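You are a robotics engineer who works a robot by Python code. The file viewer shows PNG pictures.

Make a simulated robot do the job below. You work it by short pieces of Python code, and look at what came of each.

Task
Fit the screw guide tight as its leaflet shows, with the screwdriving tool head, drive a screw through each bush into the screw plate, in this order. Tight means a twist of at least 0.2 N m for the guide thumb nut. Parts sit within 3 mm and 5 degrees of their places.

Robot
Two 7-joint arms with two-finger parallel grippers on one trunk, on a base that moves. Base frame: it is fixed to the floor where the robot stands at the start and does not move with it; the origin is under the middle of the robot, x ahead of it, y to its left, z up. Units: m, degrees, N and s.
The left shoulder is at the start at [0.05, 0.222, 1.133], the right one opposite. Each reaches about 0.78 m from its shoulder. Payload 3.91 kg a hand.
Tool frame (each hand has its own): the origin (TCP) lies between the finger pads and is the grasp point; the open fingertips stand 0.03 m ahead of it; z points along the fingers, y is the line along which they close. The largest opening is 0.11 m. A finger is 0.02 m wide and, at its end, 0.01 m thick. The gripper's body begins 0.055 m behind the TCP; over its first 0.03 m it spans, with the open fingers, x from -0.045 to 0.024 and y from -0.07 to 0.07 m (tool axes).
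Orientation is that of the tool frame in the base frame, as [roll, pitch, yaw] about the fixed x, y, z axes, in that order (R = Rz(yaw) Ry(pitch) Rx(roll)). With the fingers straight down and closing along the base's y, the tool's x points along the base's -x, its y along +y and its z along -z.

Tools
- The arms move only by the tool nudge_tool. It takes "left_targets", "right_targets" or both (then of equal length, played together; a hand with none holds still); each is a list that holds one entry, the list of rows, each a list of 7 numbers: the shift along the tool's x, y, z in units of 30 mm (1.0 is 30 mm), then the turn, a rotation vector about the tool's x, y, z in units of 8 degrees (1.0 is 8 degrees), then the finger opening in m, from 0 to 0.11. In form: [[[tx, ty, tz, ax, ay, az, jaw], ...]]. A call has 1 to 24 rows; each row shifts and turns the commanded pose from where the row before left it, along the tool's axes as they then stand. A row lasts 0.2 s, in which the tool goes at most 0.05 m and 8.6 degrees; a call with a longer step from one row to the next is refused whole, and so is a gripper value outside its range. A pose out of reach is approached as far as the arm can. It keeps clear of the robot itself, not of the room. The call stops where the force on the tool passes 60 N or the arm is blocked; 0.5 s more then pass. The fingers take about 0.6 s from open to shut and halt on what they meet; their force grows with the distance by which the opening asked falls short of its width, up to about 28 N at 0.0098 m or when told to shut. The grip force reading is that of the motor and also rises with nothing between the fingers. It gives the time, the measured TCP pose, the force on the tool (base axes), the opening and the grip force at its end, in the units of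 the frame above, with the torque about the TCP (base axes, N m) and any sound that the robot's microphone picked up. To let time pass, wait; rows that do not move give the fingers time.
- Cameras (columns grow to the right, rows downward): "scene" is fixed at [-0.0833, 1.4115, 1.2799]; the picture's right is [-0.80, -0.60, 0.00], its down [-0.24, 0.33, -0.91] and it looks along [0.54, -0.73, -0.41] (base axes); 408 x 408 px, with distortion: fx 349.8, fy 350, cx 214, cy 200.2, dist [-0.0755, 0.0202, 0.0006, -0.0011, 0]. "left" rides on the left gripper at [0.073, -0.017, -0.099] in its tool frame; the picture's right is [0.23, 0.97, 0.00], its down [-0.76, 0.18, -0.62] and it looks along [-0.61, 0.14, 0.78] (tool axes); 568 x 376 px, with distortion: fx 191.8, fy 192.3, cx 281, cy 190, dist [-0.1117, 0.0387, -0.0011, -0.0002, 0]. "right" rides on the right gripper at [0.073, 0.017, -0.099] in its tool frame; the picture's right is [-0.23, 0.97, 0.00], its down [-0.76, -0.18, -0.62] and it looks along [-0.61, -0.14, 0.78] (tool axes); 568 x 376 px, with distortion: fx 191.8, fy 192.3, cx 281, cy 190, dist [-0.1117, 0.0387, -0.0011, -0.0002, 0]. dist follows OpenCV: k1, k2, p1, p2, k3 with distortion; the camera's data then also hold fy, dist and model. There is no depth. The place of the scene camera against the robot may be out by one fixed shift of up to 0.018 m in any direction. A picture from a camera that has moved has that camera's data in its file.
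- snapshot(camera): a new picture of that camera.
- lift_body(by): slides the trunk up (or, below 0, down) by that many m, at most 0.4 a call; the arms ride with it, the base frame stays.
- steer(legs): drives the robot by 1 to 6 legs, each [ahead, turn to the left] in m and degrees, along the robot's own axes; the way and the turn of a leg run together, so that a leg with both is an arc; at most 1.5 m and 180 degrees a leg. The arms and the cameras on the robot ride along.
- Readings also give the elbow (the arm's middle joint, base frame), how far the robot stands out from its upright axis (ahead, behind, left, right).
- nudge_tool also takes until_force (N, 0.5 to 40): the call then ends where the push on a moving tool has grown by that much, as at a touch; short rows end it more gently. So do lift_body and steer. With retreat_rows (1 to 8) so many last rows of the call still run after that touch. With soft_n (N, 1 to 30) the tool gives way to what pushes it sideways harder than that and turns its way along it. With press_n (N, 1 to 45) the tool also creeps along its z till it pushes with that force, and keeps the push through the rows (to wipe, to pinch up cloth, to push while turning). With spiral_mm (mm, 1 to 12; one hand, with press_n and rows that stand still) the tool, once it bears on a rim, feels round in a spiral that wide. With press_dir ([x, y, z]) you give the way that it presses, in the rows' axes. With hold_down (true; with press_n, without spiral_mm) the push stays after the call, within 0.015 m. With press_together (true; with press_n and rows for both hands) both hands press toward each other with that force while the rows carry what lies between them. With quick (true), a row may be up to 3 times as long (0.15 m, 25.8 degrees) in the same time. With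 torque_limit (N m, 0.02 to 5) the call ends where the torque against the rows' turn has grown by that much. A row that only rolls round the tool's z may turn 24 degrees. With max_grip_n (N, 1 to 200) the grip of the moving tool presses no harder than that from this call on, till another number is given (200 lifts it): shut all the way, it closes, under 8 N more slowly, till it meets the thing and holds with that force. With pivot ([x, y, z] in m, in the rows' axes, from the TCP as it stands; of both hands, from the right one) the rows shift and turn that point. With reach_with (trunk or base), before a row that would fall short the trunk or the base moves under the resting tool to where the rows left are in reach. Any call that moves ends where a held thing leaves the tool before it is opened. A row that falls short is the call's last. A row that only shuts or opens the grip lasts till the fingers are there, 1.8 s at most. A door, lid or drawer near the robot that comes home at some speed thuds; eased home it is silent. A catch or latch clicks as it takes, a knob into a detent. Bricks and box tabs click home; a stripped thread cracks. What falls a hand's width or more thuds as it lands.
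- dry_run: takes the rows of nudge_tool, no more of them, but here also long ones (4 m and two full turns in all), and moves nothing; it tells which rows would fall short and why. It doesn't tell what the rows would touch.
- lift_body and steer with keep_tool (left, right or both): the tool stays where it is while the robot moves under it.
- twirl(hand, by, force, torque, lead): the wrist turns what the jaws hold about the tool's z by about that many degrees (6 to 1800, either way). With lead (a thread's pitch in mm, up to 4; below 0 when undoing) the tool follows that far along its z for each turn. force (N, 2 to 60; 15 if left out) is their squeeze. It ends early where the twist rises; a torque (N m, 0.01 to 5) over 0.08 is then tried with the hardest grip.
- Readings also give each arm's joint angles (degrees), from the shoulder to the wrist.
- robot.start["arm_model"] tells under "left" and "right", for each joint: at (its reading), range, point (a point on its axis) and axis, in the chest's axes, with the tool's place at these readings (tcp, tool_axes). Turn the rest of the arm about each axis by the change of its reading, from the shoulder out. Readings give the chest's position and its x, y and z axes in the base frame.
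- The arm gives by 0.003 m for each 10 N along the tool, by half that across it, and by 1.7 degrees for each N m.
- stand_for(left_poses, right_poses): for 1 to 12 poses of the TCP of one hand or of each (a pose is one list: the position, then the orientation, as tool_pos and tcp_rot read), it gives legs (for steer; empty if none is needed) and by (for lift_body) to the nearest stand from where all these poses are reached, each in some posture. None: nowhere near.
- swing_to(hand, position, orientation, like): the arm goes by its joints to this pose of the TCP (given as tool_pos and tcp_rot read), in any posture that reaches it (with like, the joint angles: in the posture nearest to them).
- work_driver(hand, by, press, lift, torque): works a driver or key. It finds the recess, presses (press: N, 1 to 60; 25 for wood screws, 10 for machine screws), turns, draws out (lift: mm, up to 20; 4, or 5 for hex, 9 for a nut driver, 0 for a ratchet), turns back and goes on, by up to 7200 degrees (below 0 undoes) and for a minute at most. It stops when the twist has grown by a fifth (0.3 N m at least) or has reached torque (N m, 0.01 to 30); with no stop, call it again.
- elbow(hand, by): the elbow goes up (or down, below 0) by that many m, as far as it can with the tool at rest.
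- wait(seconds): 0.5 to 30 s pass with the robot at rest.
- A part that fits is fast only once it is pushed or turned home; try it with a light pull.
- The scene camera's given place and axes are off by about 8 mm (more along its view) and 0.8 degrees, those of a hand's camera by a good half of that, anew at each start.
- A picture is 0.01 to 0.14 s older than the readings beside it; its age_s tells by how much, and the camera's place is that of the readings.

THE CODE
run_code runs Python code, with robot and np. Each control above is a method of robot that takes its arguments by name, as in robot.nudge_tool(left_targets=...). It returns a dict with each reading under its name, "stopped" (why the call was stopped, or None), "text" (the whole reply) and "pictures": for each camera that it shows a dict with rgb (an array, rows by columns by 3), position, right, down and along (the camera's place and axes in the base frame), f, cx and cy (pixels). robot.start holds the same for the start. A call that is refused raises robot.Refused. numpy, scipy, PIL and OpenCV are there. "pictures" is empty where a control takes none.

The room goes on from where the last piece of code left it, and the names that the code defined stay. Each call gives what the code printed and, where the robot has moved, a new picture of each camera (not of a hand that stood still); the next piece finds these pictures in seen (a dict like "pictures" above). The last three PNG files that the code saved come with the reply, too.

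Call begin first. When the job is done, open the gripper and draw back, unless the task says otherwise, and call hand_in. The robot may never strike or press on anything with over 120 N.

Request:
begin()

```text
The code runs in /workdir/runs/start0.
t: 0.0
left_tool_pos: [0.3349, 0.3738, 1.164]
left_tcp_rot: [180.0, 0.0, 179.9]
left_force: [0.0, 0.8, -0.1]
left_moment: [-0.03, 0.01, 0.0]
left_grip_width: 0.11
left_gripper_force: 0.2
left_joint angles: [0.6, 122.7, 19.6, 104.2, 127.0, -98.6, 22.7]
left_elbow: [0.0654, 0.4681, 1.2981]
right_tool_pos: [0.3418, 0.0027, 1.0821]
right_tcp_rot: [180.0, 0.0, -180.0]
right_force: [-0.3, -0.6, -0.3]
right_moment: [0.0, -0.03, 0.04]
right_grip_width: 0.1101
right_gripper_force: 0.0
right_joint angles: [91.1, 10.4, -64.1, 103.7, -82.2, 115.0, -84.7]
right_elbow: [0.3452, -0.2591, 1.1478]
trunk travel left (down, up): [-0.375, 0.107]
robot x, y, heading: [-0.0019, -0.0021, 0.0]
stands out: [0.402, 0.293, 0.541, 0.317]
chest position: [-0.0006, 0.0005, 1.1334]
chest axes: [[1.0, 0.0, 0.0], [0.0, 1.0, 0.0], [0.0, 0.0, 1.0]]
at 0 s; pictures: scene, right, left
```

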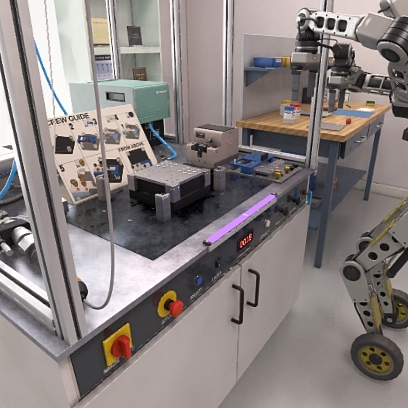

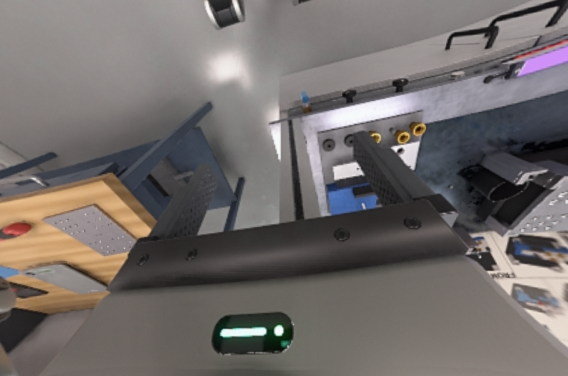

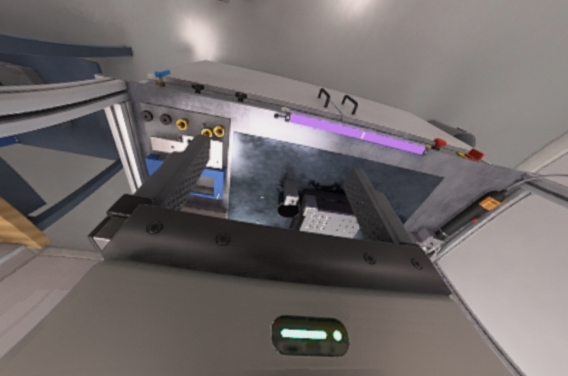

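```python
import cv2, json
from PIL import Image
s=robot.start
for k,v in s.items():
    if k!='pictures': print(k, v)
for k,p in s['pictures'].items():
    print(k,{a:b for a,b in p.items() if a!='rgb'})
def up(img,name,box=None,sc=3):
    if box is not None:
        x0,y0,x1,y1=box; img=img[y0:y1,x0:x1]
    Image.fromarray(img).resize((int(img.shape[1]*sc),int(img.shape[0]*sc)),Image.LANCZOS).save(name)
up(s['pictures']['scene']['rgb'],'a.png',(0,60,330,300),4)
up(s['pictures']['left']['rgb'],'b.png',sc=2.5)
up(s['pictures']['right']['rgb'],'c.png',sc=2.5)
```

```text
stopped None
text t: 0.0
left_tool_pos: [0.3349, 0.3738, 1.164]
left_tcp_rot: [180.0, 0.0, 179.9]
left_force: [0.0, 0.8, -0.1]
left_moment: [-0.03, 0.01, 0.0]
left_grip_width: 0.11
left_gripper_force: 0.2
left_joint angles: [0.6, 122.7, 19.6, 104.2, 127.0, -98.6, 22.7]
left_elbow: [0.0654, 0.4681, 1.2981]
right_tool_pos: [0.3418, 0.0027, 1.0821]
right_tcp_rot: [180.0, 0.0, -180.0]
right_force: [-0.3, -0.6, -0.3]
right_moment: [0.0, -0.03, 0.04]
right_grip_width: 0.1101
right_gripper_force: 0.0
right_joint angles: [91.1, 10.4, -64.1, 103.7, -82.2, 115.0, -84.7]
right_elbow: [0.3452, -0.2591, 1.1478]
trunk travel left (down, up): [-0.375, 0.107]
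robot x, y, heading: [-0.0019, -0.0021, 0.0]
stands out: [0.402, 0.293, 0.541, 0.317]
chest position: [-0.0006, 0.0005, 1.1334]
chest axes: [[1.0, 0.0, 0.0], [0.0, 1.0, 0.0], [0.0, 0.0, 1.0]]
t 0.0
left_tool_pos [0.3349, 0.3738, 1.164]
left_tcp_rot [180.0, 0.0, 179.9]
left_force [0.0, 0.8, -0.1]
left_moment [-0.03, 0.01, 0.0]
left_grip_width 0.11
left_gripper_force 0.2
left_joint angles [0.6, 122.7, 19.6, 104.2, 127.0, -98.6, 22.7]
left_elbow [0.0654, 0.4681, 1.2981]
right_tool_pos [0.3418, 0.0027, 1.0821]
right_tcp_rot [180.0, 0.0, -180.0]
right_force [-0.3, -0.6, -0.3]
right_moment [0.0, -0.03, 0.04]
right_grip_width 0.1101
right_gripper_force 0.0
right_joint angles [91.1, 10.4, -64.1, 103.7, -82.2, 115.0, -84.7]
right_elbow [0.3452, -0.2591, 1.1478]
trunk travel left (down, up) [-0.375, 0.107]
robot x, y, heading [-0.0019, -0.0021, 0.0]
stands out [0.402, 0.293, 0.541, 0.317]
chest position [-0.0006, 0.0005, 1.1334]
chest axes [[1.0, 0.0, 0.0], [0.0, 1.0, 0.0], [0.0, 0.0, 1.0]]
arm_model {'left': {'at': [0.58, 122.69, 19.56, 104.22, 127.0, -98.6, 22.75], 'range': [[-66.0, 170.0], [-23.0, 147.0], [-147.0, 147.0], [2.0, 144.0], [-164.0, 164.0], [-115.0, 115.0], [-172.0, 172.0]], 'point': [[0.05, 0.1578, 0.0], [0.05, 0.2222, 0.0], [0.0495, 0.2974, 0.0482], [0.0672, 0.4691, 0.1665], [0.1557, 0.4493, 0.1922], [0.3343, 0.3745, 0.2215], [0.3343, 0.3745, 0.1665]], 'axis': [[0.0, -1.0, 0.0], [0.9999, 0.0, 0.0102], [0.0055, -0.8416, -0.54], [0.3428, 0.5089, -0.7896], [-0.912, 0.382, -0.1496], [-0.3864, -0.9223, 0.0001], [-0.0001, 0.0001, 1.0]], 'slides': [False, False, False, False, False, False, False], 'tcp': [0.3343, 0.3745, 0.0315], 'tool_axes': [[-1.0, -0.0003, -0.0001], [-0.0003, 1.0, -0.0001], [0.0001, -0.0001, -1.0]]}, 'right': {'at': [91.12, 10.4, -64.07, 103.72, -82.19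, 115.03, -84.69], 'range': [[-66.0, 170.0], [-23.0, 147.0], [-147.0, 147.0], [2.0, 144.0], [-164.0, 164.0], [-115.0, 115.0], [-172.0, 172.0]], 'point': [[0.05, -0.1578, 0.0], [0.05, -0.2222, 0.0], [0.1378, -0.2384, 0.0017], [0.3457, -0.2583, 0.0145], [0.3578, -0.1745, 0.056], [0.3414, 0.0022, 0.1389], [0.3414, 0.0022, 0.0839]], 'axis': [[0.0, -1.0, 0.0], [0.0195, 0.0, -0.9998], [0.9834, -0.1806, 0.0192], [-0.0965, -0.43, 0.8976], [-0.0838, 0.9022, 0.4232], [-0.9957, -0.0925, 0.0001], [-0.0001, 0.0, -1.0]], 'slides': [False, False, False, False, False, False, False], 'tcp': [0.3414, 0.0022, -0.0511], 'tool_axes': [[-1.0, 0.0001, 0.0001], [0.0001, 1.0, 0.0], [-0.0001, 0.0, -1.0]]}}
scene {'position': array([-0.0833,  1.4115,  1.2799]), 'right': array([-0.8031, -0.5958,  0.    ]), 'down': array([-0.2431,  0.3277, -0.913 ]), 'along': array([ 0.544 , -0.7332, -0.4081]), 'f': 349.8, 'cx': 214.0, 'cy': 200.2, 'fy': 350.0, 'dist': array([-0.0755,  0.0202,  0.0006, -0.0011,  0.    ]), 'model': 'radial', 'age_s': 0.055}
right {'position': array([0.2667, 0.0196, 1.1808]), 'right': array([ 2.271e-01,  9.738e-01, -2.000e-04]), 'down': array([ 0.7614, -0.1775,  0.6234]), 'along': array([ 0.6071, -0.1417, -0.7819]), 'f': 191.8, 'cx': 281.0, 'cy': 190.0, 'fy': 192.3, 'dist': array([-0.1117,  0.0387, -0.0011, -0.0002,  0.    ]), 'model': 'radial', 'age_s': 0.038}
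left {'position': array([0.2611, 0.3574, 1.2636]), 'right': array([-2.279e-01,  9.737e-01, -2.000e-04]), 'down': array([0.7619, 0.1784, 0.6227]), 'along': array([ 0.6062,  0.1418, -0.7825]), 'f': 191.8, 'cx': 281.0, 'cy': 190.0, 'fy': 192.3, 'dist': array([-0.1117,  0.0387, -0.0011, -0.0002,  0.    ]), 'model': 'radial', 'age_s': 0.019}
at 0 s; pictures: a.png, b.png, c.png
```

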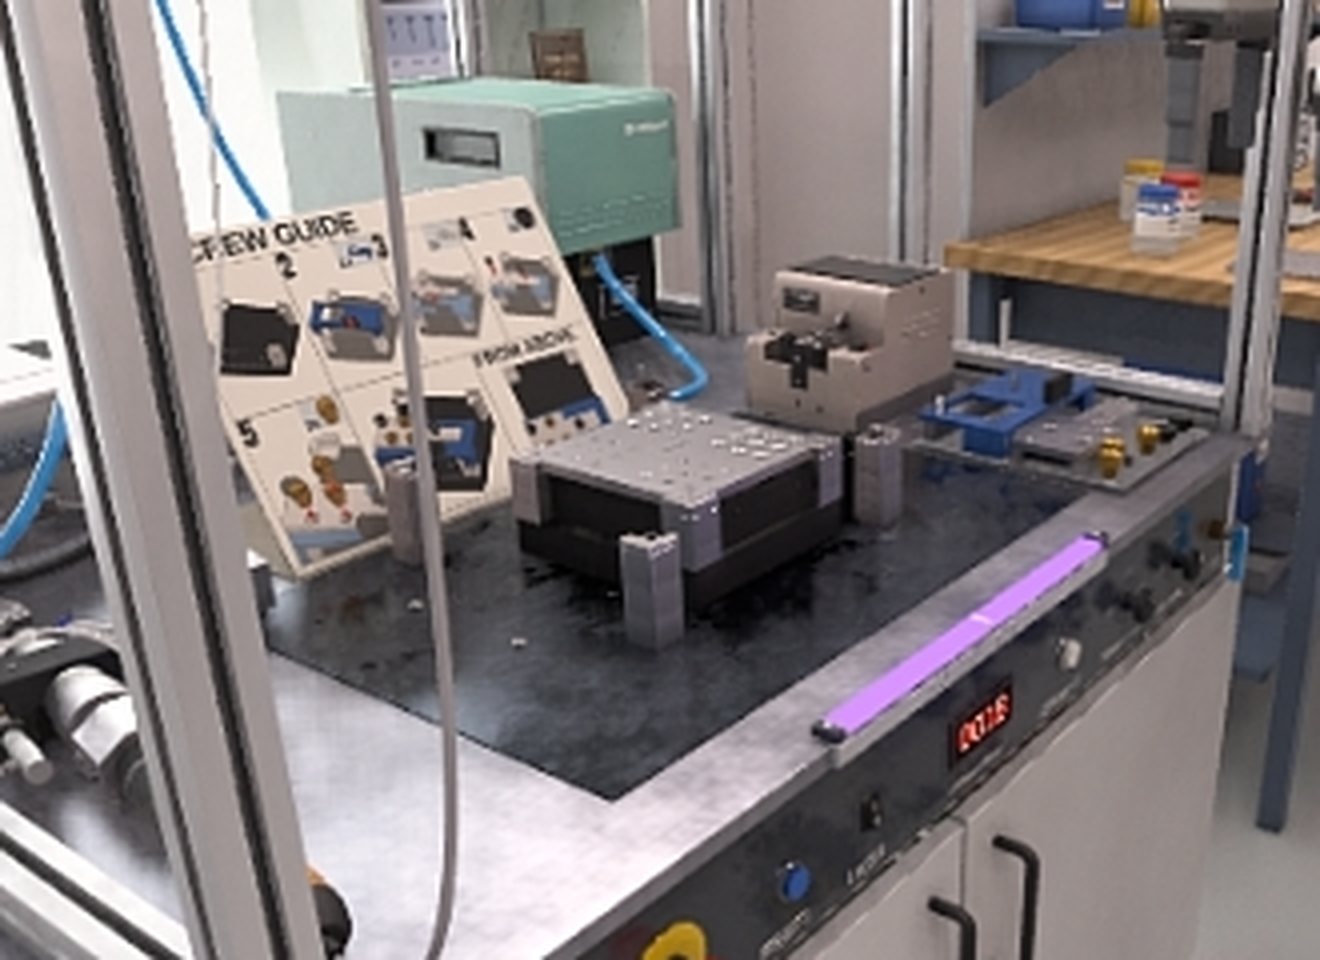

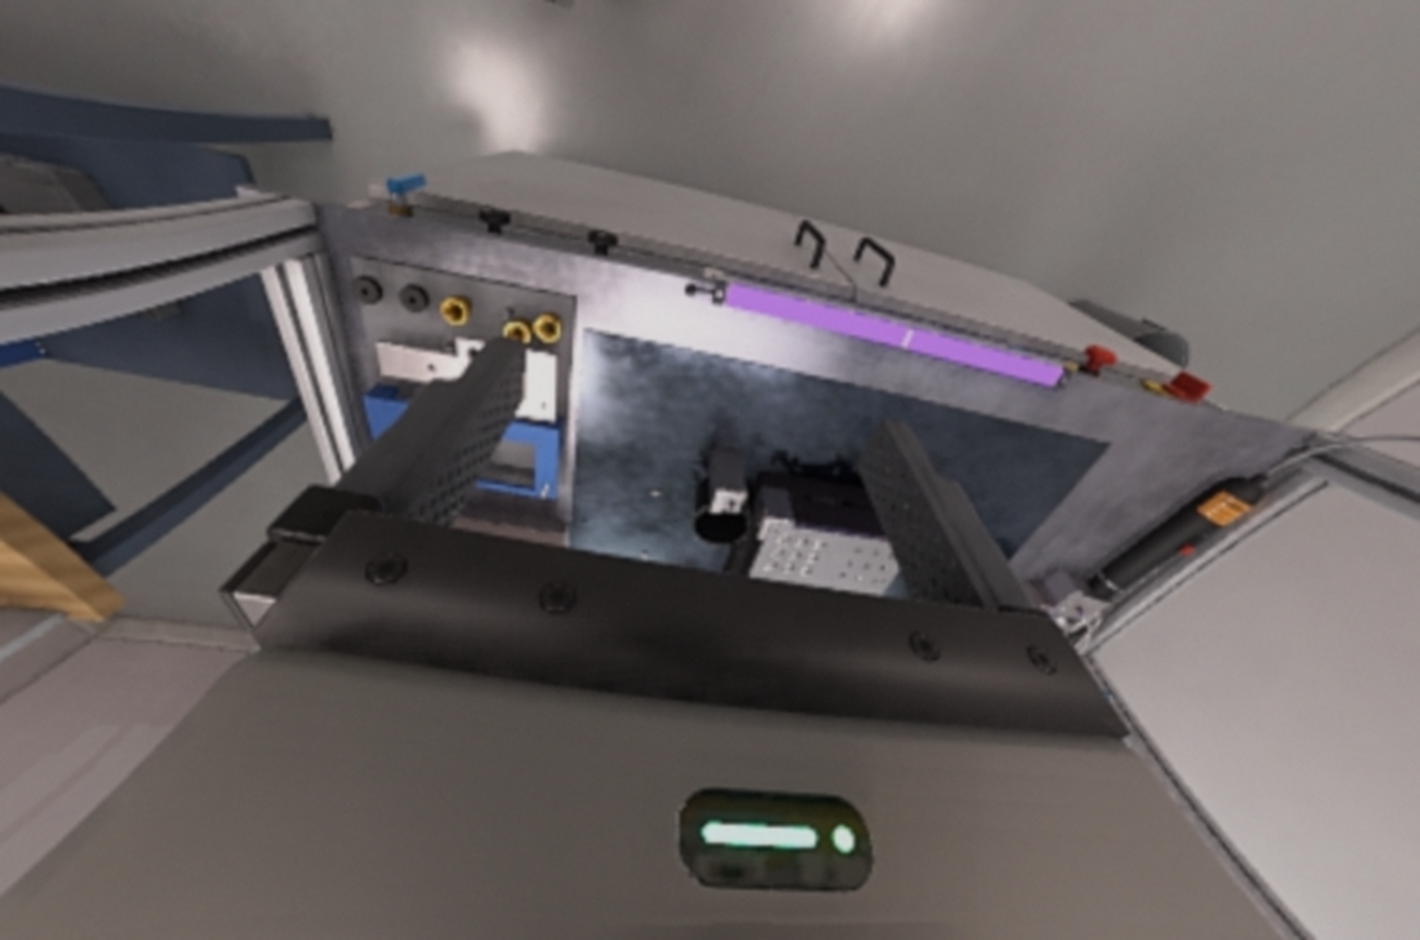

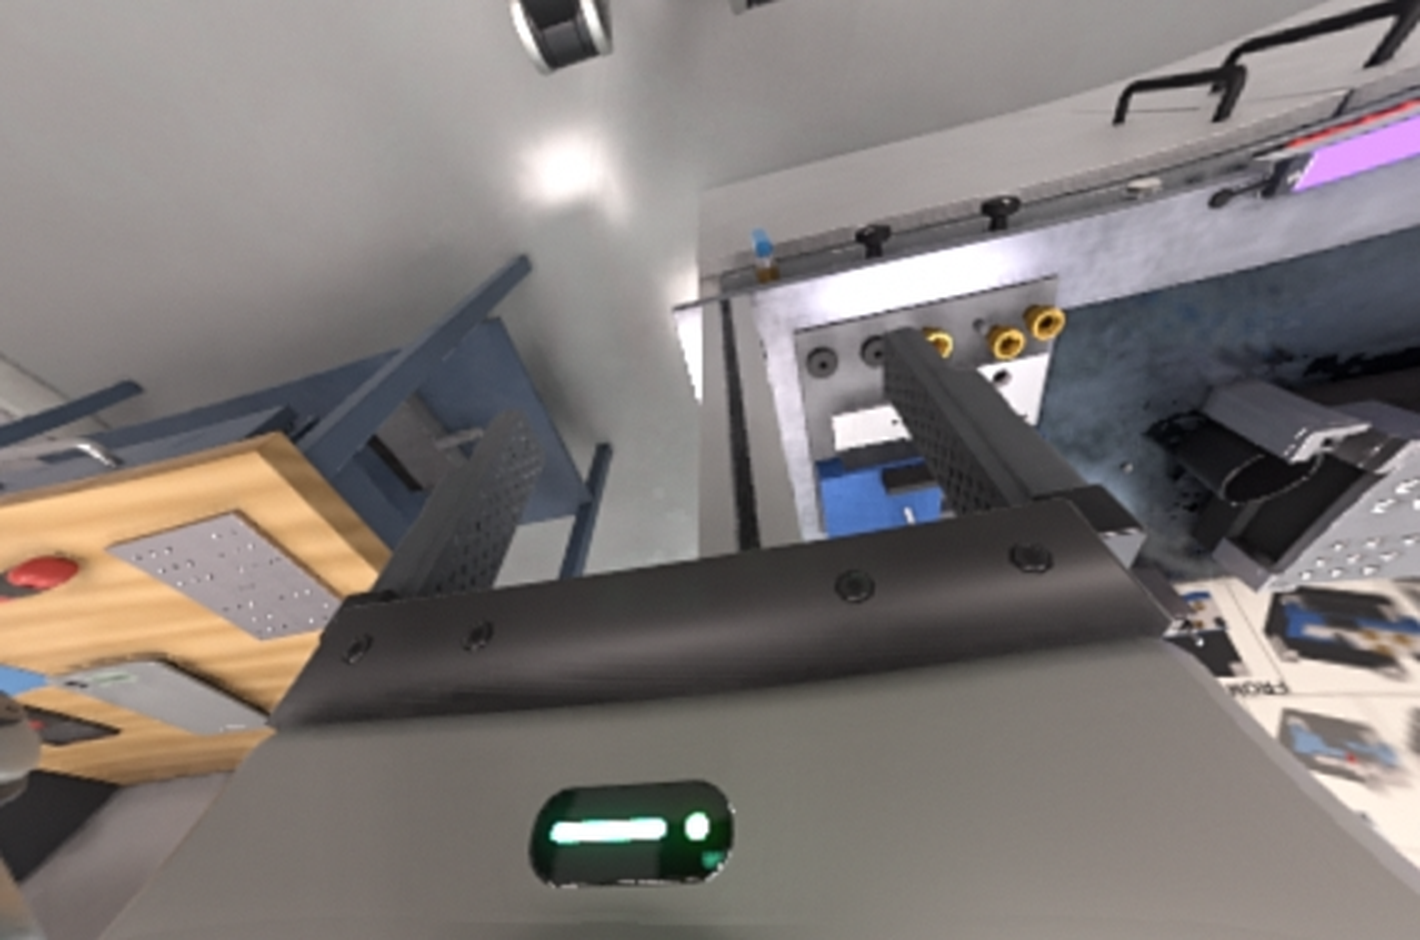

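```python
from scipy.spatial.transform import Rotation as Rot
np.set_printoptions(precision=4,suppress=True,linewidth=160)
def Kof(p): return np.array([[p['f'],0,p['cx']],[0,p['fy'],p['cy']],[0,0,1.]])
def Rc(p):
    M=np.array([p['right'],p['down'],p['along']],float).T
    u,_,vt=np.linalg.svd(M); return u@vt
def ray(p,uv):
    xy=cv2.undistortPointsIter(np.array([[uv]],float),Kof(p),np.array(p['dist']),None,None,(3,100,1e-10))[0,0]
    d=Rc(p)@np.array([xy[0],xy[1],1.]); return np.array(p['position'],float),d/np.linalg.norm(d)
def proj(p,X):
    X=np.atleast_2d(np.array(X,float)); Y=(X-p['position'])@Rc(p)
    uv,_=cv2.projectPoints(Y,np.zeros(3),np.zeros(3),Kof(p),np.array(p['dist']))
    uv=uv[:,0]; return uv[0] if len(uv)==1 else uv
def onz(p,uv,z):
    o,d=ray(p,uv); return o+d*(z-o[2])/d[2]
def tri(obs):
    A=np.zeros((3,3));b=np.zeros(3)
    for p,uv in obs:
        o,d=ray(p,uv);M=np.eye(3)-np.outer(d,d);A+=M;b+=M@o
    X=np.linalg.solve(A,b)
    return X,[np.round(proj(p,X)-uv,1) for p,uv in obs]
P0=s['pictures']
S,L,R_=P0['scene'],P0['left'],P0['right']
print('bush a',tri([(L,(546/2.5,327/2.5)),(R_,(1045/2.5,321/2.5)),(S,(1112/4,60+447/4))]))
print('nut',tri([(L,(368/2.5,290/2.5)),(R_,(821/2.5,361/2.5))]))
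print('purple end',tri([(L,(727/2.5,295/2.5)),(R_,(1300/2.5,172/2.5)),(S,(1090/4,60+546/4))]))
print('purple end2',tri([(L,(1060/2.5,375/2.5)),(S,(836/4,60+722/4))]))
print('mat corner',tri([(L,(1110/2.5,443/2.5)),(S,(612/4,60+800/4))]))
print('post top',tri([(L,(729/2.5,500/2.5)),(R_,(1325/2.5,438/2.5)),(S,(877/4,60+436/4))]))
print('frame post foot',tri([(L,(320/2.5,205/2.5)),(R_,(750/2.5,292/2.5))]))
```

```text
bush a (array([0.4595, 0.254 , 0.8319]), [array([0.8, 1.3]), array([0.9, 4.4]), array([2.6, 1.6])])
nut (array([0.4587, 0.0763, 0.8155]), [array([ 0.2, -1.2]), array([0.1, 1.4])])
purple end (array([0.3987, 0.4166, 0.8055]), [array([1.3, 0.5]), array([-2.6,  4.7]), array([2. , 0.7])])
purple end2 (array([0.3914, 0.788 , 0.813 ]), [array([-0. ,  1.4]), array([1.2, 0.8])])
mat corner (array([0.4568, 0.9277, 0.8019]), [array([0. , 0.9]), array([0.9, 0.8])])
post top (array([0.5872, 0.4678, 0.8784]), [array([1.8, 0.6]), array([-2.4,  2.7]), array([1.6, 0.9])])
frame post foot (array([0.3977, 0.029 , 0.7899]), [array([ 0. , -1.3]), array([0.2, 1.4])])
at 0 s; pictures: none, as the robot has not moved
```

```python
ST={'r':s}
def upd(r):
    if 'left_tool_pos' in r: ST['r']=r
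    return r
def pose(h):
    r=ST['r']; return np.array(r[h+'_tool_pos'],float),Rot.from_euler('xyz',r[h+'_tcp_rot'],degrees=True).as_matrix()
def grip(h): return ST['r'][h+'_grip_width']
JAW={'left':0.11,'right':0.11}
def Rdown(yaw=0,pitch=0,roll=0):
    # fingers down; yaw 0: camera on the robot's side. pitch>0 leans fingers forward (away from the camera side)
    R0=np.diag([-1.,1,-1])
    return Rot.from_euler('z',yaw,degrees=True).as_matrix()@Rot.from_euler('y',-pitch,degrees=True).as_matrix()@Rot.from_euler('x',roll,degrees=True).as_matrix()@R0
def eul(R): return list(Rot.from_matrix(R).as_euler('xyz',degrees=True))
def mkrows(p0,R0,p1,R1,jaw,step=0.03,astep=7.5,n=None):
    rv=Rot.from_matrix(R0.T@R1).as_rotvec(); d=np.array(p1,float)-p0
    if n is None: n=int(max(1,np.ceil(np.linalg.norm(d)/step),np.ceil(np.degrees(np.linalg.norm(rv))/astep)))
    rows=[];R=R0.copy()
    for i in range(n):
        t=R.T@d/n
        rows.append([float(x) for x in list(t/0.03)+list(np.degrees(rv)/n/8)+[jaw]])
        R=R@Rot.from_rotvec(rv/n).as_matrix()
    return rows
def brief(r,h):
    print(h,'t',r['t'],'pos',r[h+'_tool_pos'],'rot',r[h+'_tcp_rot'],'F',r[h+'_force'],'M',r[h+'_moment'],'w',r[h+'_grip_width'],'gf',r[h+'_gripper_force'],'stop:',r['stopped'])
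    extra=[l for l in r['text'].split('\n') if not any(l.startswith(k) for k in ('t:','left_','right_','trunk travel','robot x','stands out','chest '))]
    if extra: print('   ',' | '.join(extra))
def go(h,p=None,R=None,jaw=None,step=0.03,astep=7.5,quiet=False,**kw):
    p0,R0=pose(h)
    if p is None: p=p0
    if R is None: R=R0
    if jaw is not None: JAW[h]=jaw
    rows=mkrows(p0,R0,p,R,JAW[h],step,astep)
    for i in range(0,len(rows),24):
        r=upd(robot.nudge_tool(**{h+'_targets':[rows[i:i+24]]},**kw))
        if r['stopped']: break
    if not quiet or r['stopped']: brief(r,h)
    return r
def dry(h,p,R):
    p0,R0=pose(h)
    rows=mkrows(p0,R0,p,R,JAW[h],n=12)
    return robot.dry_run(**{h+'_targets':[rows]})['text']
def snap(c):
    r=robot.snapshot(camera=c); return r['pictures'][c]
r=go('left',(0.28,0.40,1.2),Rdown(90,20))
A1=snap('left'); up(A1['rgb'][::-1,::-1],'a.png',sc=2)
print(r['text'])
```

```text
left t 3.1 pos [0.2798, 0.4007, 1.2001] rot [-179.7, 20.0, -89.7] F [-0.7, -0.1, -0.3] M [0.03, -0.03, -0.04] w 0.11 gf 0.0 stop: None
    left joints allow a turn about the tool's z of: [290.0, -70.0]
t: 3.1
left_tool_pos: [0.2798, 0.4007, 1.2001]
left_tcp_rot: [-179.7, 20.0, -89.7]
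left_force: [-0.7, -0.1, -0.3]
left_moment: [0.03, -0.03, -0.04]
left_grip_width: 0.11
left_gripper_force: 0.0
left_joint angles: [16.4, 136.5, 7.2, 113.4, 122.6, -99.9, 109.0]
left_elbow: [0.0092, 0.4256, 1.35]
right_tool_pos: [0.3417, 0.0029, 1.0821]
right_tcp_rot: [180.0, 0.0, -180.0]
right_force: [-0.4, -0.2, 0.0]
right_moment: [0.0, 0.01, 0.05]
right_grip_width: 0.1101
right_gripper_force: 0.1
right_joint angles: [91.2, 10.4, -64.0, 103.6, -82.1, 115.1, -84.7]
right_elbow: [0.3425, -0.2572, 1.1458]
left joints allow a turn about the tool's z of: [290.0, -70.0]
trunk travel left (down, up): [-0.375, 0.107]
robot x, y, heading: [-0.0019, -0.0021, 0.0]
stands out: [0.402, 0.293, 0.497, 0.317]
chest position: [-0.0015, 0.0007, 1.1328]
chest axes: [[1.0, 0.0, 0.0001], [0.0, 1.0, -0.0002], [-0.0001, 0.0002, 1.0]]
at 3 s; pictures: scene, left, a.png
```

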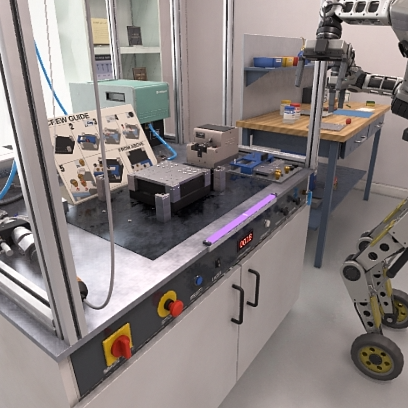

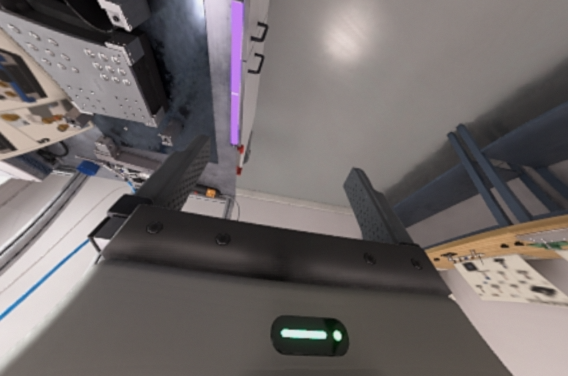

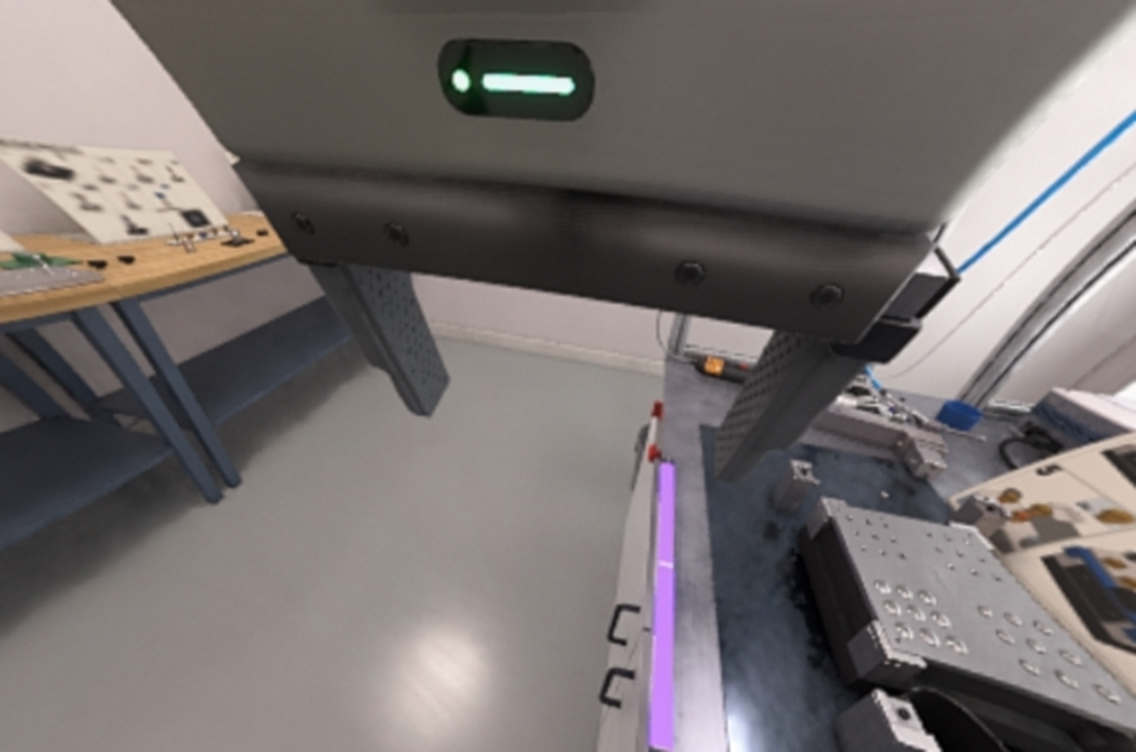

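```python
def fl(uv,sc=2,box=(0,0)): # coordinates in flipped picture -> raw
    return (567-((uv[0]+0.5)/sc-0.5+box[0]),375-((uv[1]+0.5)/sc-0.5+box[1]))
print(onz(A1,fl((215,500)),0),onz(A1,fl((234,484)),0),onz(A1,fl((660,372)),0),onz(A1,fl((600,700)),0))
print('wheel',onz(S,(378,378),0),onz(S,(378,354),0.08))
print('bench leg right',onz(S,(318,267),0),onz(S,(365,199),0))
r=go('left',(0.2,0.50,1.2),Rdown(150,5))
A2=snap('left'); up(A2['rgb'][::-1,::-1],'a.png',sc=2)
```

```text
[-1.166   0.8999  0.    ] [-1.17   0.982  0.   ] [0.4995 2.4893 0.    ] [0.3943 0.6836 0.    ]
wheel [-0.0457  0.1854  0.    ] [-0.0169  0.1359  0.08  ]
bench leg right [ 0.4776 -0.4495  0.    ] [ 0.5264 -1.7365  0.    ]
left t 5.5 pos [0.2002, 0.4997, 1.2005] rot [179.9, 4.9, -30.1] F [-1.0, 0.2, -0.3] M [-0.04, 0.01, -0.01] w 0.11 gf 0.0 stop: None
    left joints allow a turn about the tool's z of: [310.0, -40.0]
at 5 s; pictures: scene, left, a.png
```

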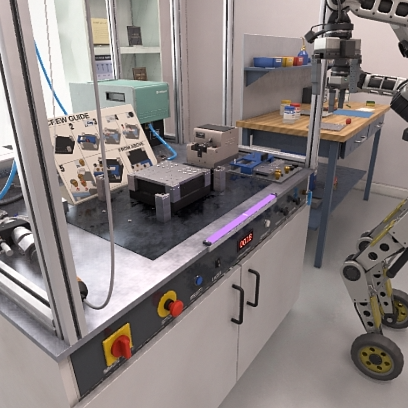

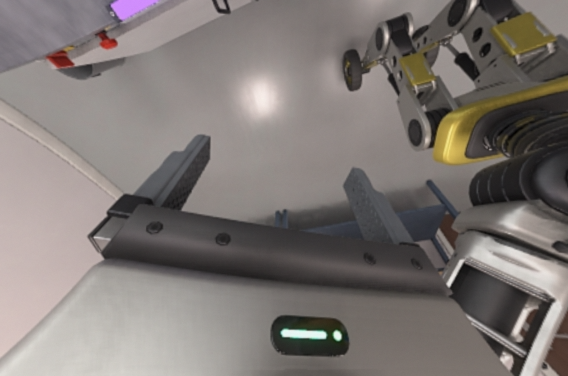

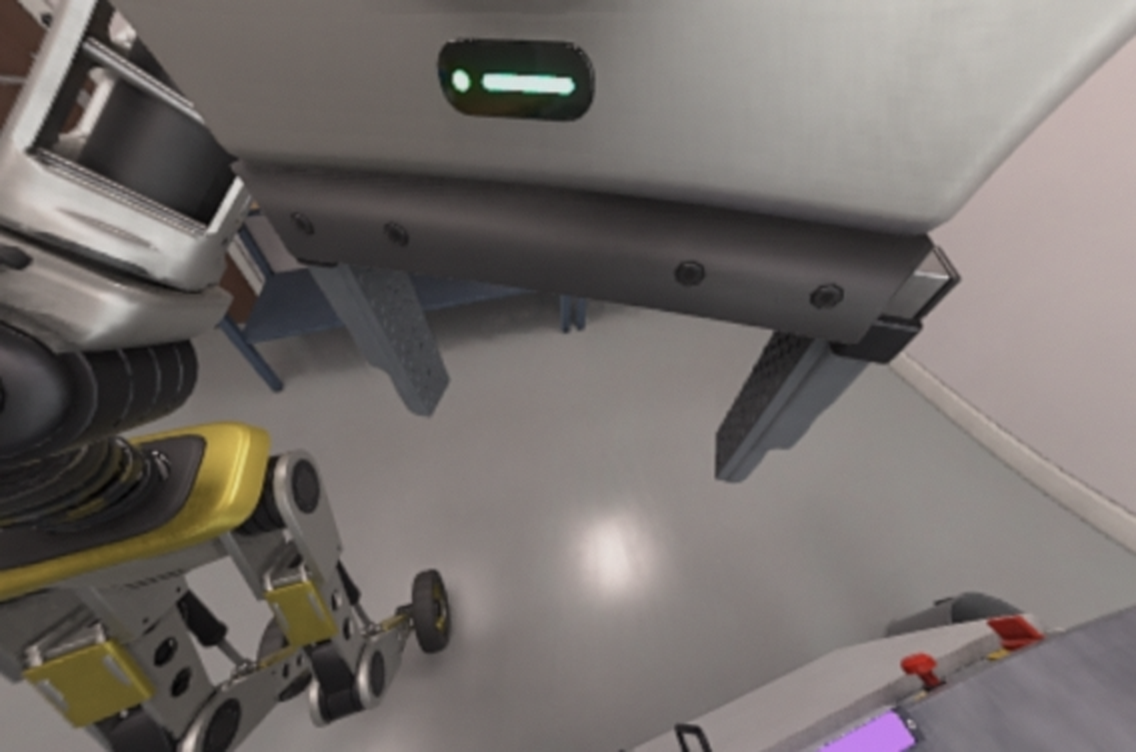

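```python
r=go('left',(0.32,0.30,1.15),Rdown(0,0))
r=go('right',(0.32,-0.2,1.15),Rdown(0,0))
r=upd(robot.steer(legs=[[-0.25,0],[0,90],[0.55,0],[0,-90]]))
print(r['text'])
```

```text
left t 9.9 pos [0.3199, 0.3002, 1.1499] rot [179.8, -0.4, 179.8] F [0.6, 0.0, 0.1] M [-0.01, 0.01, -0.01] w 0.11 gf 0.0 stop: None
    left joints allow a turn about the tool's z of: [220.0, -150.0]
right t 12.0 pos [0.3203, -0.203, 1.146] rot [179.9, 0.0, -179.9] F [0.6, -0.3, 0.1] M [0.0, 0.03, -0.01] w 0.1101 gf 0.1 stop: None
    right joints allow a turn about the tool's z of: [300.0, -60.0]
t: 24.4
left_tool_pos: [0.0381, 0.8571, 1.1502]
left_tcp_rot: [179.9, -0.5, -178.8]
left_force: [-0.3, -0.2, -0.3]
left_moment: [-0.04, -0.03, -0.01]
left_grip_width: 0.11
left_gripper_force: 0.1
left_joint angles: [-4.9, 125.1, 29.1, 114.8, 131.2, -93.5, 36.7]
left_elbow: [-0.2033, 1.0092, 1.3151]
right_tool_pos: [0.0493, 0.3541, 1.1478]
right_tcp_rot: [-179.9, -0.1, -178.8]
right_force: [-0.9, -0.3, -0.4]
right_moment: [0.0, -0.03, -0.01]
right_grip_width: 0.1101
right_gripper_force: 0.2
right_joint angles: [121.1, 53.7, -83.1, 117.4, -57.6, 108.4, -109.7]
right_elbow: [-0.0523, 0.104, 1.2349]
trunk travel left (down, up): [-0.377, 0.105]
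robot x, y, heading: [-0.2725, 0.5505, 1.1]
stands out: [0.37, 0.293, 0.535, 0.512]
chest position: [-0.276, 0.549, 1.1348]
chest axes: [[0.9998, 0.0217, 0.0], [-0.0217, 0.9998, -0.0001], [0.0, 0.0001, 1.0]]
at 24 s; pictures: scene, right, left
```

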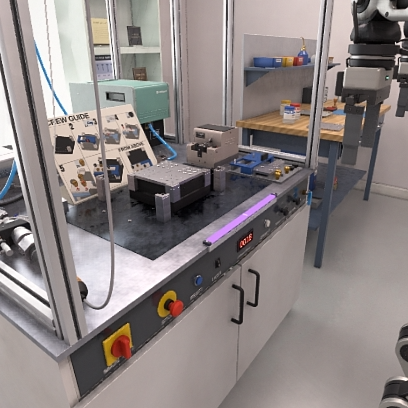

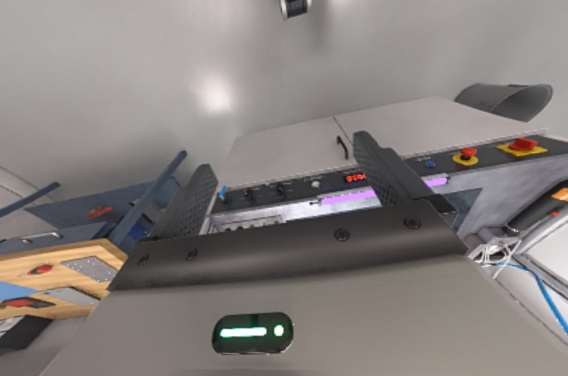

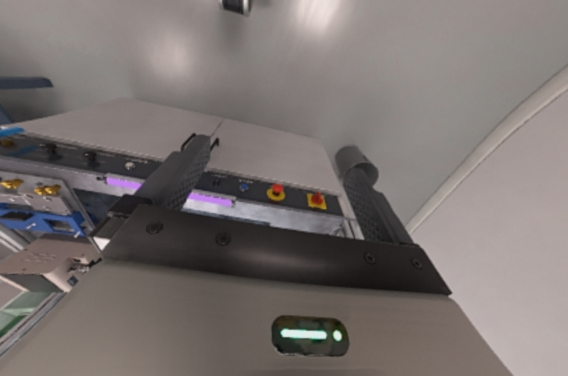

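```python
r=go('left',(0.18,0.80,1.25),Rdown(0,70))
A3=snap('left'); up(A3['rgb'][::-1,::-1],'a.png',sc=2.5)
print(r['left_joint angles'])
```

```text
left t 26.9 pos [0.1826, 0.7987, 1.2502] rot [179.7, 70.2, 179.6] F [-0.4, 0.4, 0.3] M [0.0, 0.0, 0.03] w 0.11 gf 0.1 stop: None
    left joints allow a turn about the tool's z of: [260.0, -100.0]
[-4.0, 128.4, 32.3, 127.6, 67.5, -47.8, 78.7]
at 27 s; pictures: scene, left, a.png
```

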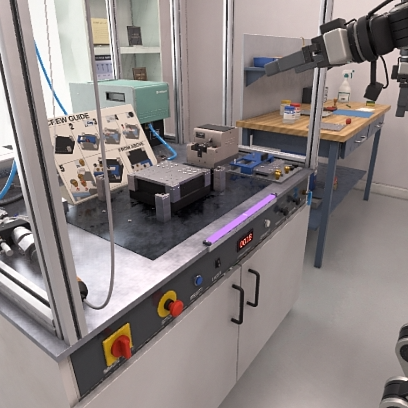

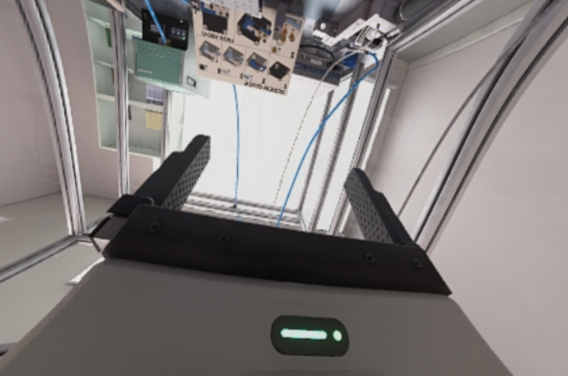

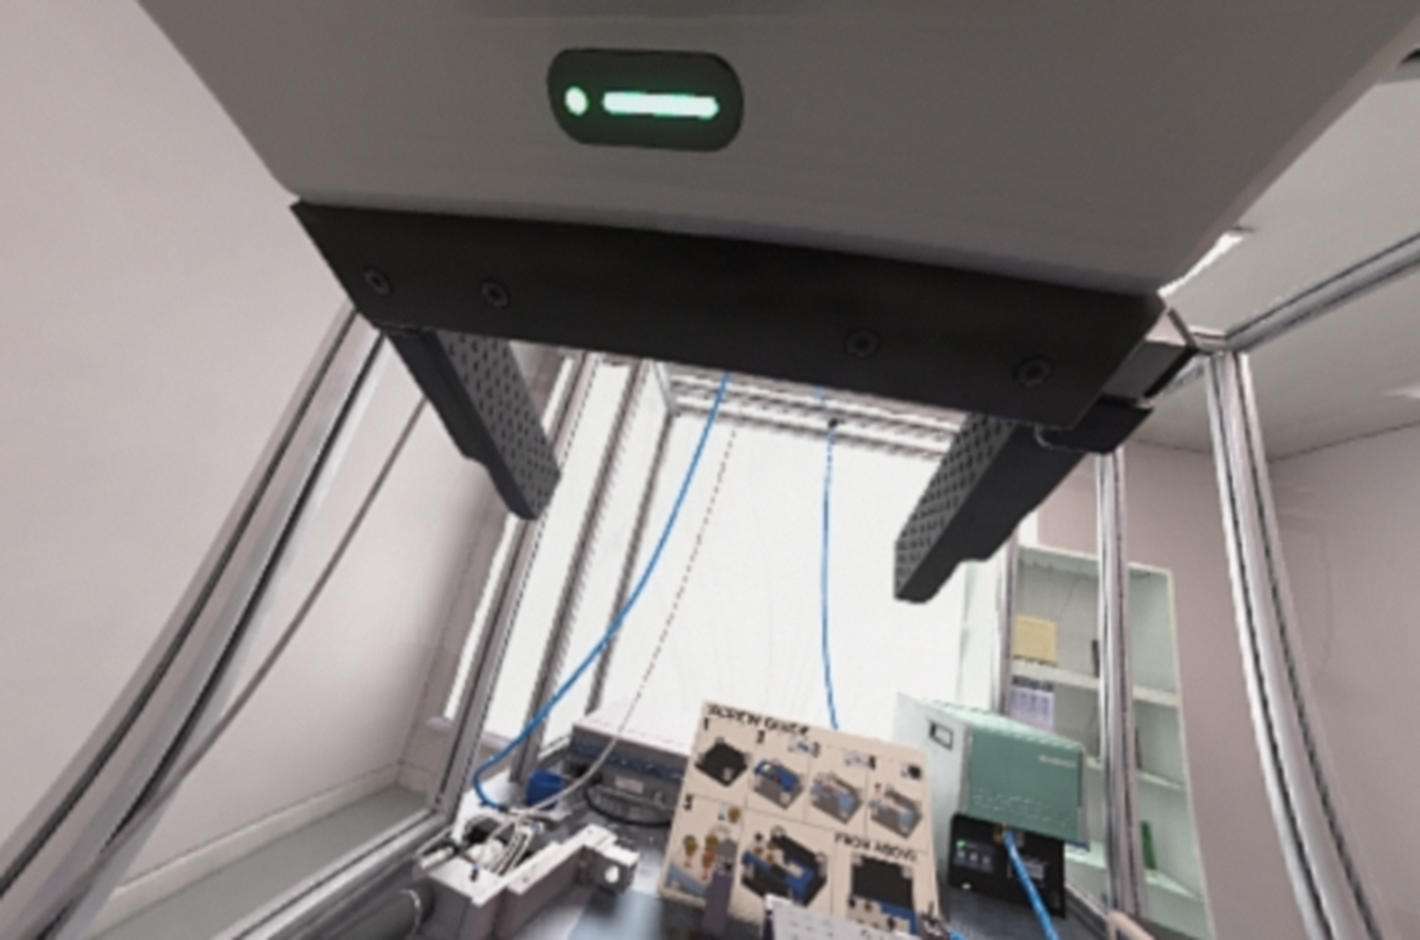

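```python
r=go('left',(0.05,0.78,1.2),Rdown(0,20))
r=upd(robot.steer(legs=[[0,-1.1],[0.37,0]]))
print(r['text'])
```

```text
left t 28.8 pos [0.0491, 0.7827, 1.2015] rot [-179.9, 19.7, -179.9] F [-0.2, 0.7, -0.4] M [0.01, 0.02, 0.0] w 0.11 gf 0.1 stop: None
    left joints allow a turn about the tool's z of: [230.0, -130.0]
t: 31.7
left_tool_pos: [0.429, 0.7742, 1.2021]
left_tcp_rot: [-179.8, 19.6, 178.4]
left_force: [0.3, 0.5, -0.1]
left_moment: [0.01, 0.03, -0.04]
left_grip_width: 0.11
left_gripper_force: 0.1
left_joint angles: [0.5, 132.7, 38.6, 120.1, 131.1, -79.9, 47.0]
left_elbow: [0.1617, 0.9783, 1.343]
right_tool_pos: [0.4171, 0.344, 1.1463]
right_tcp_rot: [180.0, 0.0, 179.7]
right_force: [0.1, 0.4, 0.3]
right_moment: [0.0, 0.01, 0.0]
right_grip_width: 0.1101
right_gripper_force: 0.1
right_joint angles: [121.1, 53.7, -83.1, 117.4, -57.6, 108.4, -109.7]
right_elbow: [0.3105, 0.0993, 1.2346]
trunk travel left (down, up): [-0.377, 0.105]
robot x, y, heading: [0.0999, 0.5466, -0.3]
stands out: [0.366, 0.293, 0.505, 0.512]
chest position: [0.0983, 0.5477, 1.1338]
chest axes: [[1.0, -0.0055, -0.0004], [0.0055, 1.0, 0.0], [0.0004, 0.0, 1.0]]
at 32 s; pictures: scene, right, left
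```

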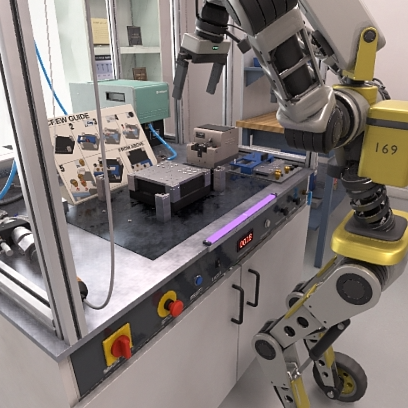

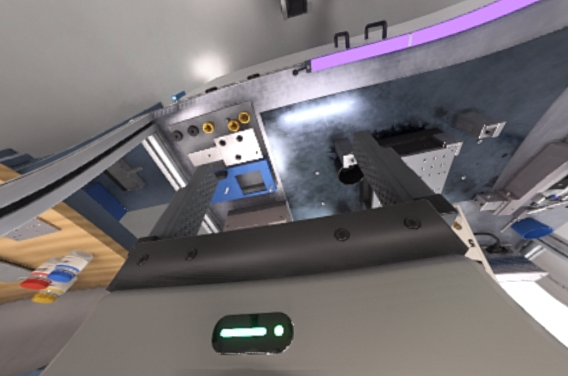

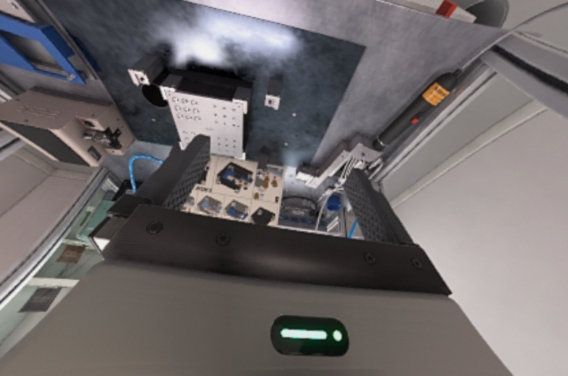

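```python
f3=lambda uv: fl(uv,2.5)
print('TR',tri([(A3,f3((925,750))),(S,(528/4,60+177/4))]))
print('BL',tri([(A3,f3((660,893))),(S,(302/4,60+577/4))]))
Lp=seen['left'];Rp=seen['right']
print('plate near-left',tri([(Lp,(243,101)),(S,(690/4,60+505/4)),(Rp,(459,149))]))
print('post left',tri([(Lp,(272,102)),(S,(650/4,60+540/4)),(Rp,(491,130))]))
up(Lp['rgb'][::-1,::-1],'a.png',(100,120,568,376),sc=3)
up(Rp['rgb'][::-1,::-1],'b.png',(0,120,468,376),sc=3)
```

```text
TR (array([1.071 , 0.4276, 1.0593]), [array([ 0.1, -0.7]), array([-0.1, -0.8])])
BL (array([0.9088, 0.847 , 0.8001]), [array([ 0.1, -0.5]), array([-0.2, -0.4])])
plate near-left (array([0.5975, 0.6967, 0.8881]), [array([1.5, 3.3]), array([1.4, 0. ]), array([-1.2, -1.5])])
post left (array([0.5794, 0.759 , 0.8832]), [array([ 1. , -0.3]), array([1.4, 0.7]), array([0.3, 2.4])])
at 32 s; pictures: a.png, b.png
```

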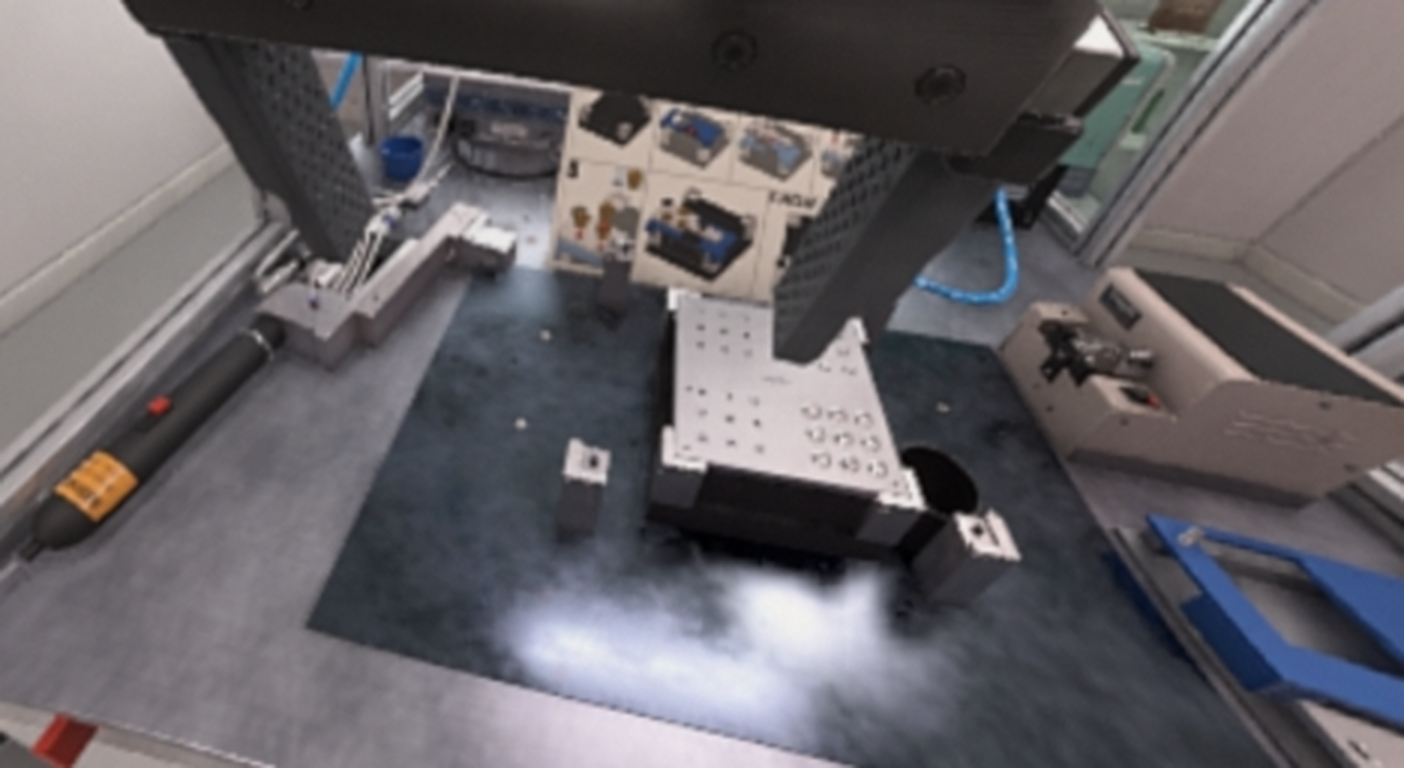

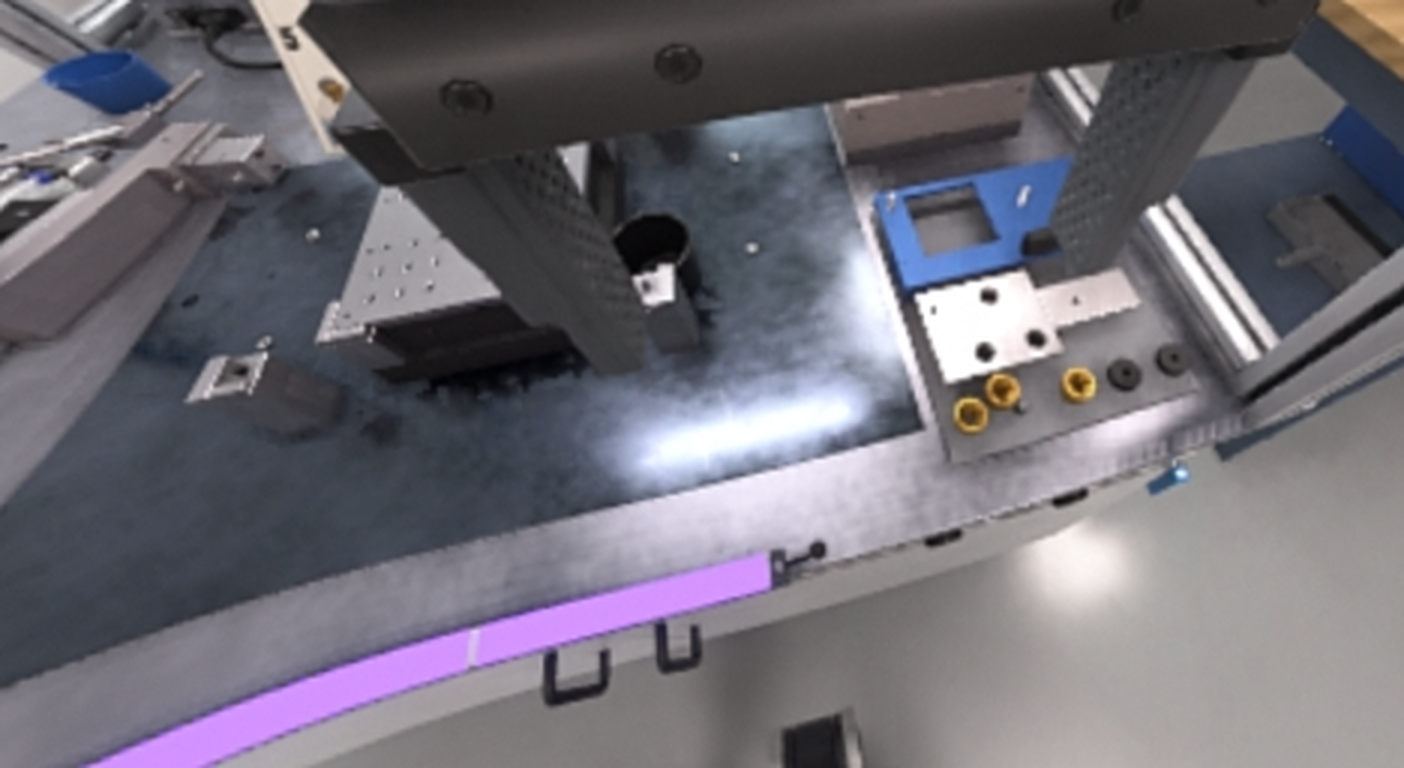

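```python
def ortho(p,O,U,V,w,h,res,interp=cv2.INTER_CUBIC):
    # O top-left corner, U right, V down (unit vectors)
    nx,ny=int(round(w/res)),int(round(h/res))
    a,b=np.meshgrid(np.arange(nx)*res,np.arange(ny)*res)
    X=np.array(O)+a[...,None]*np.array(U)+b[...,None]*np.array(V)
    Y=(X.reshape(-1,3)-p['position'])@Rc(p)
    z=np.maximum(Y[:,2],1e-6);x=Y[:,0]/z;y=Y[:,1]/z;r2=x*x+y*y
    k1,k2,p1,p2,k3=p['dist']; g=1+k1*r2+k2*r2*r2
    u=p['f']*(x*g+2*p1*x*y+p2*(r2+2*x*x))+p['cx'];v=p['fy']*(y*g+p1*(r2+2*y*y)+2*p2*x*y)+p['cy']
    u=np.clip(u,-10,2000);v=np.clip(v,-10,2000)
    return cv2.remap(p['rgb'],u.reshape(ny,nx).astype('f4'),v.reshape(ny,nx).astype('f4'),interp)
def save(im,n): Image.fromarray(im).save(n)
LV=np.array([0.909-1.071,0,0.80-1.059]);LV/=np.linalg.norm(LV)
LO=np.array([1.071,0.857,1.059])-LV*0.01
def leaf(p,res=0.0003): return ortho(p,LO,(0,-1,0),LV,0.44,0.325,res)
print(dry('left',(0.85,0.66,1.05),Rdown(0,35)))
r=go('left',(0.80,0.66,1.07),Rdown(0,35))
print(r['left_joint angles'],r['left_elbow'])
B1=snap('left'); save(leaf(B1),'a.png')
```

```text
left hand would fall short: row 8, 9, 10, 11, 12 (row 8: joint 1, 2 at its end (1 is at the shoulder); short by 0.034 m and 1.0 degrees; no clear posture reaches the last pose from here; it does with the base 0.1 m ahead and 0.0 to the left; it does with the tool turned by [0.0, -30.0, 0.0] degrees about the base axes; with reach_with the robot looks for a place from which the rows are in reach)
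left t 34.2 pos [0.6715, 0.7008, 1.1158] rot [-179.9, 29.9, 179.7] F [-0.4, 0.0, 0.2] M [0.0, -0.03, 0.0] w 0.11 gf 0.0 stop: None
    left hand out of reach, approached as far as the arm can: row 10 (row 10: joint 1, 2 at its end (1 is at the shoulder); short by 0.028 m and 1.0 degrees) | left joints allow a turn about the tool's z of: [220.0, -110.0]
[-66.3, 146.6, 82.9, 85.7, 85.7, -79.1, 53.1] [0.389, 0.9125, 1.2365]
at 34 s; pictures: scene, left, a.png
```

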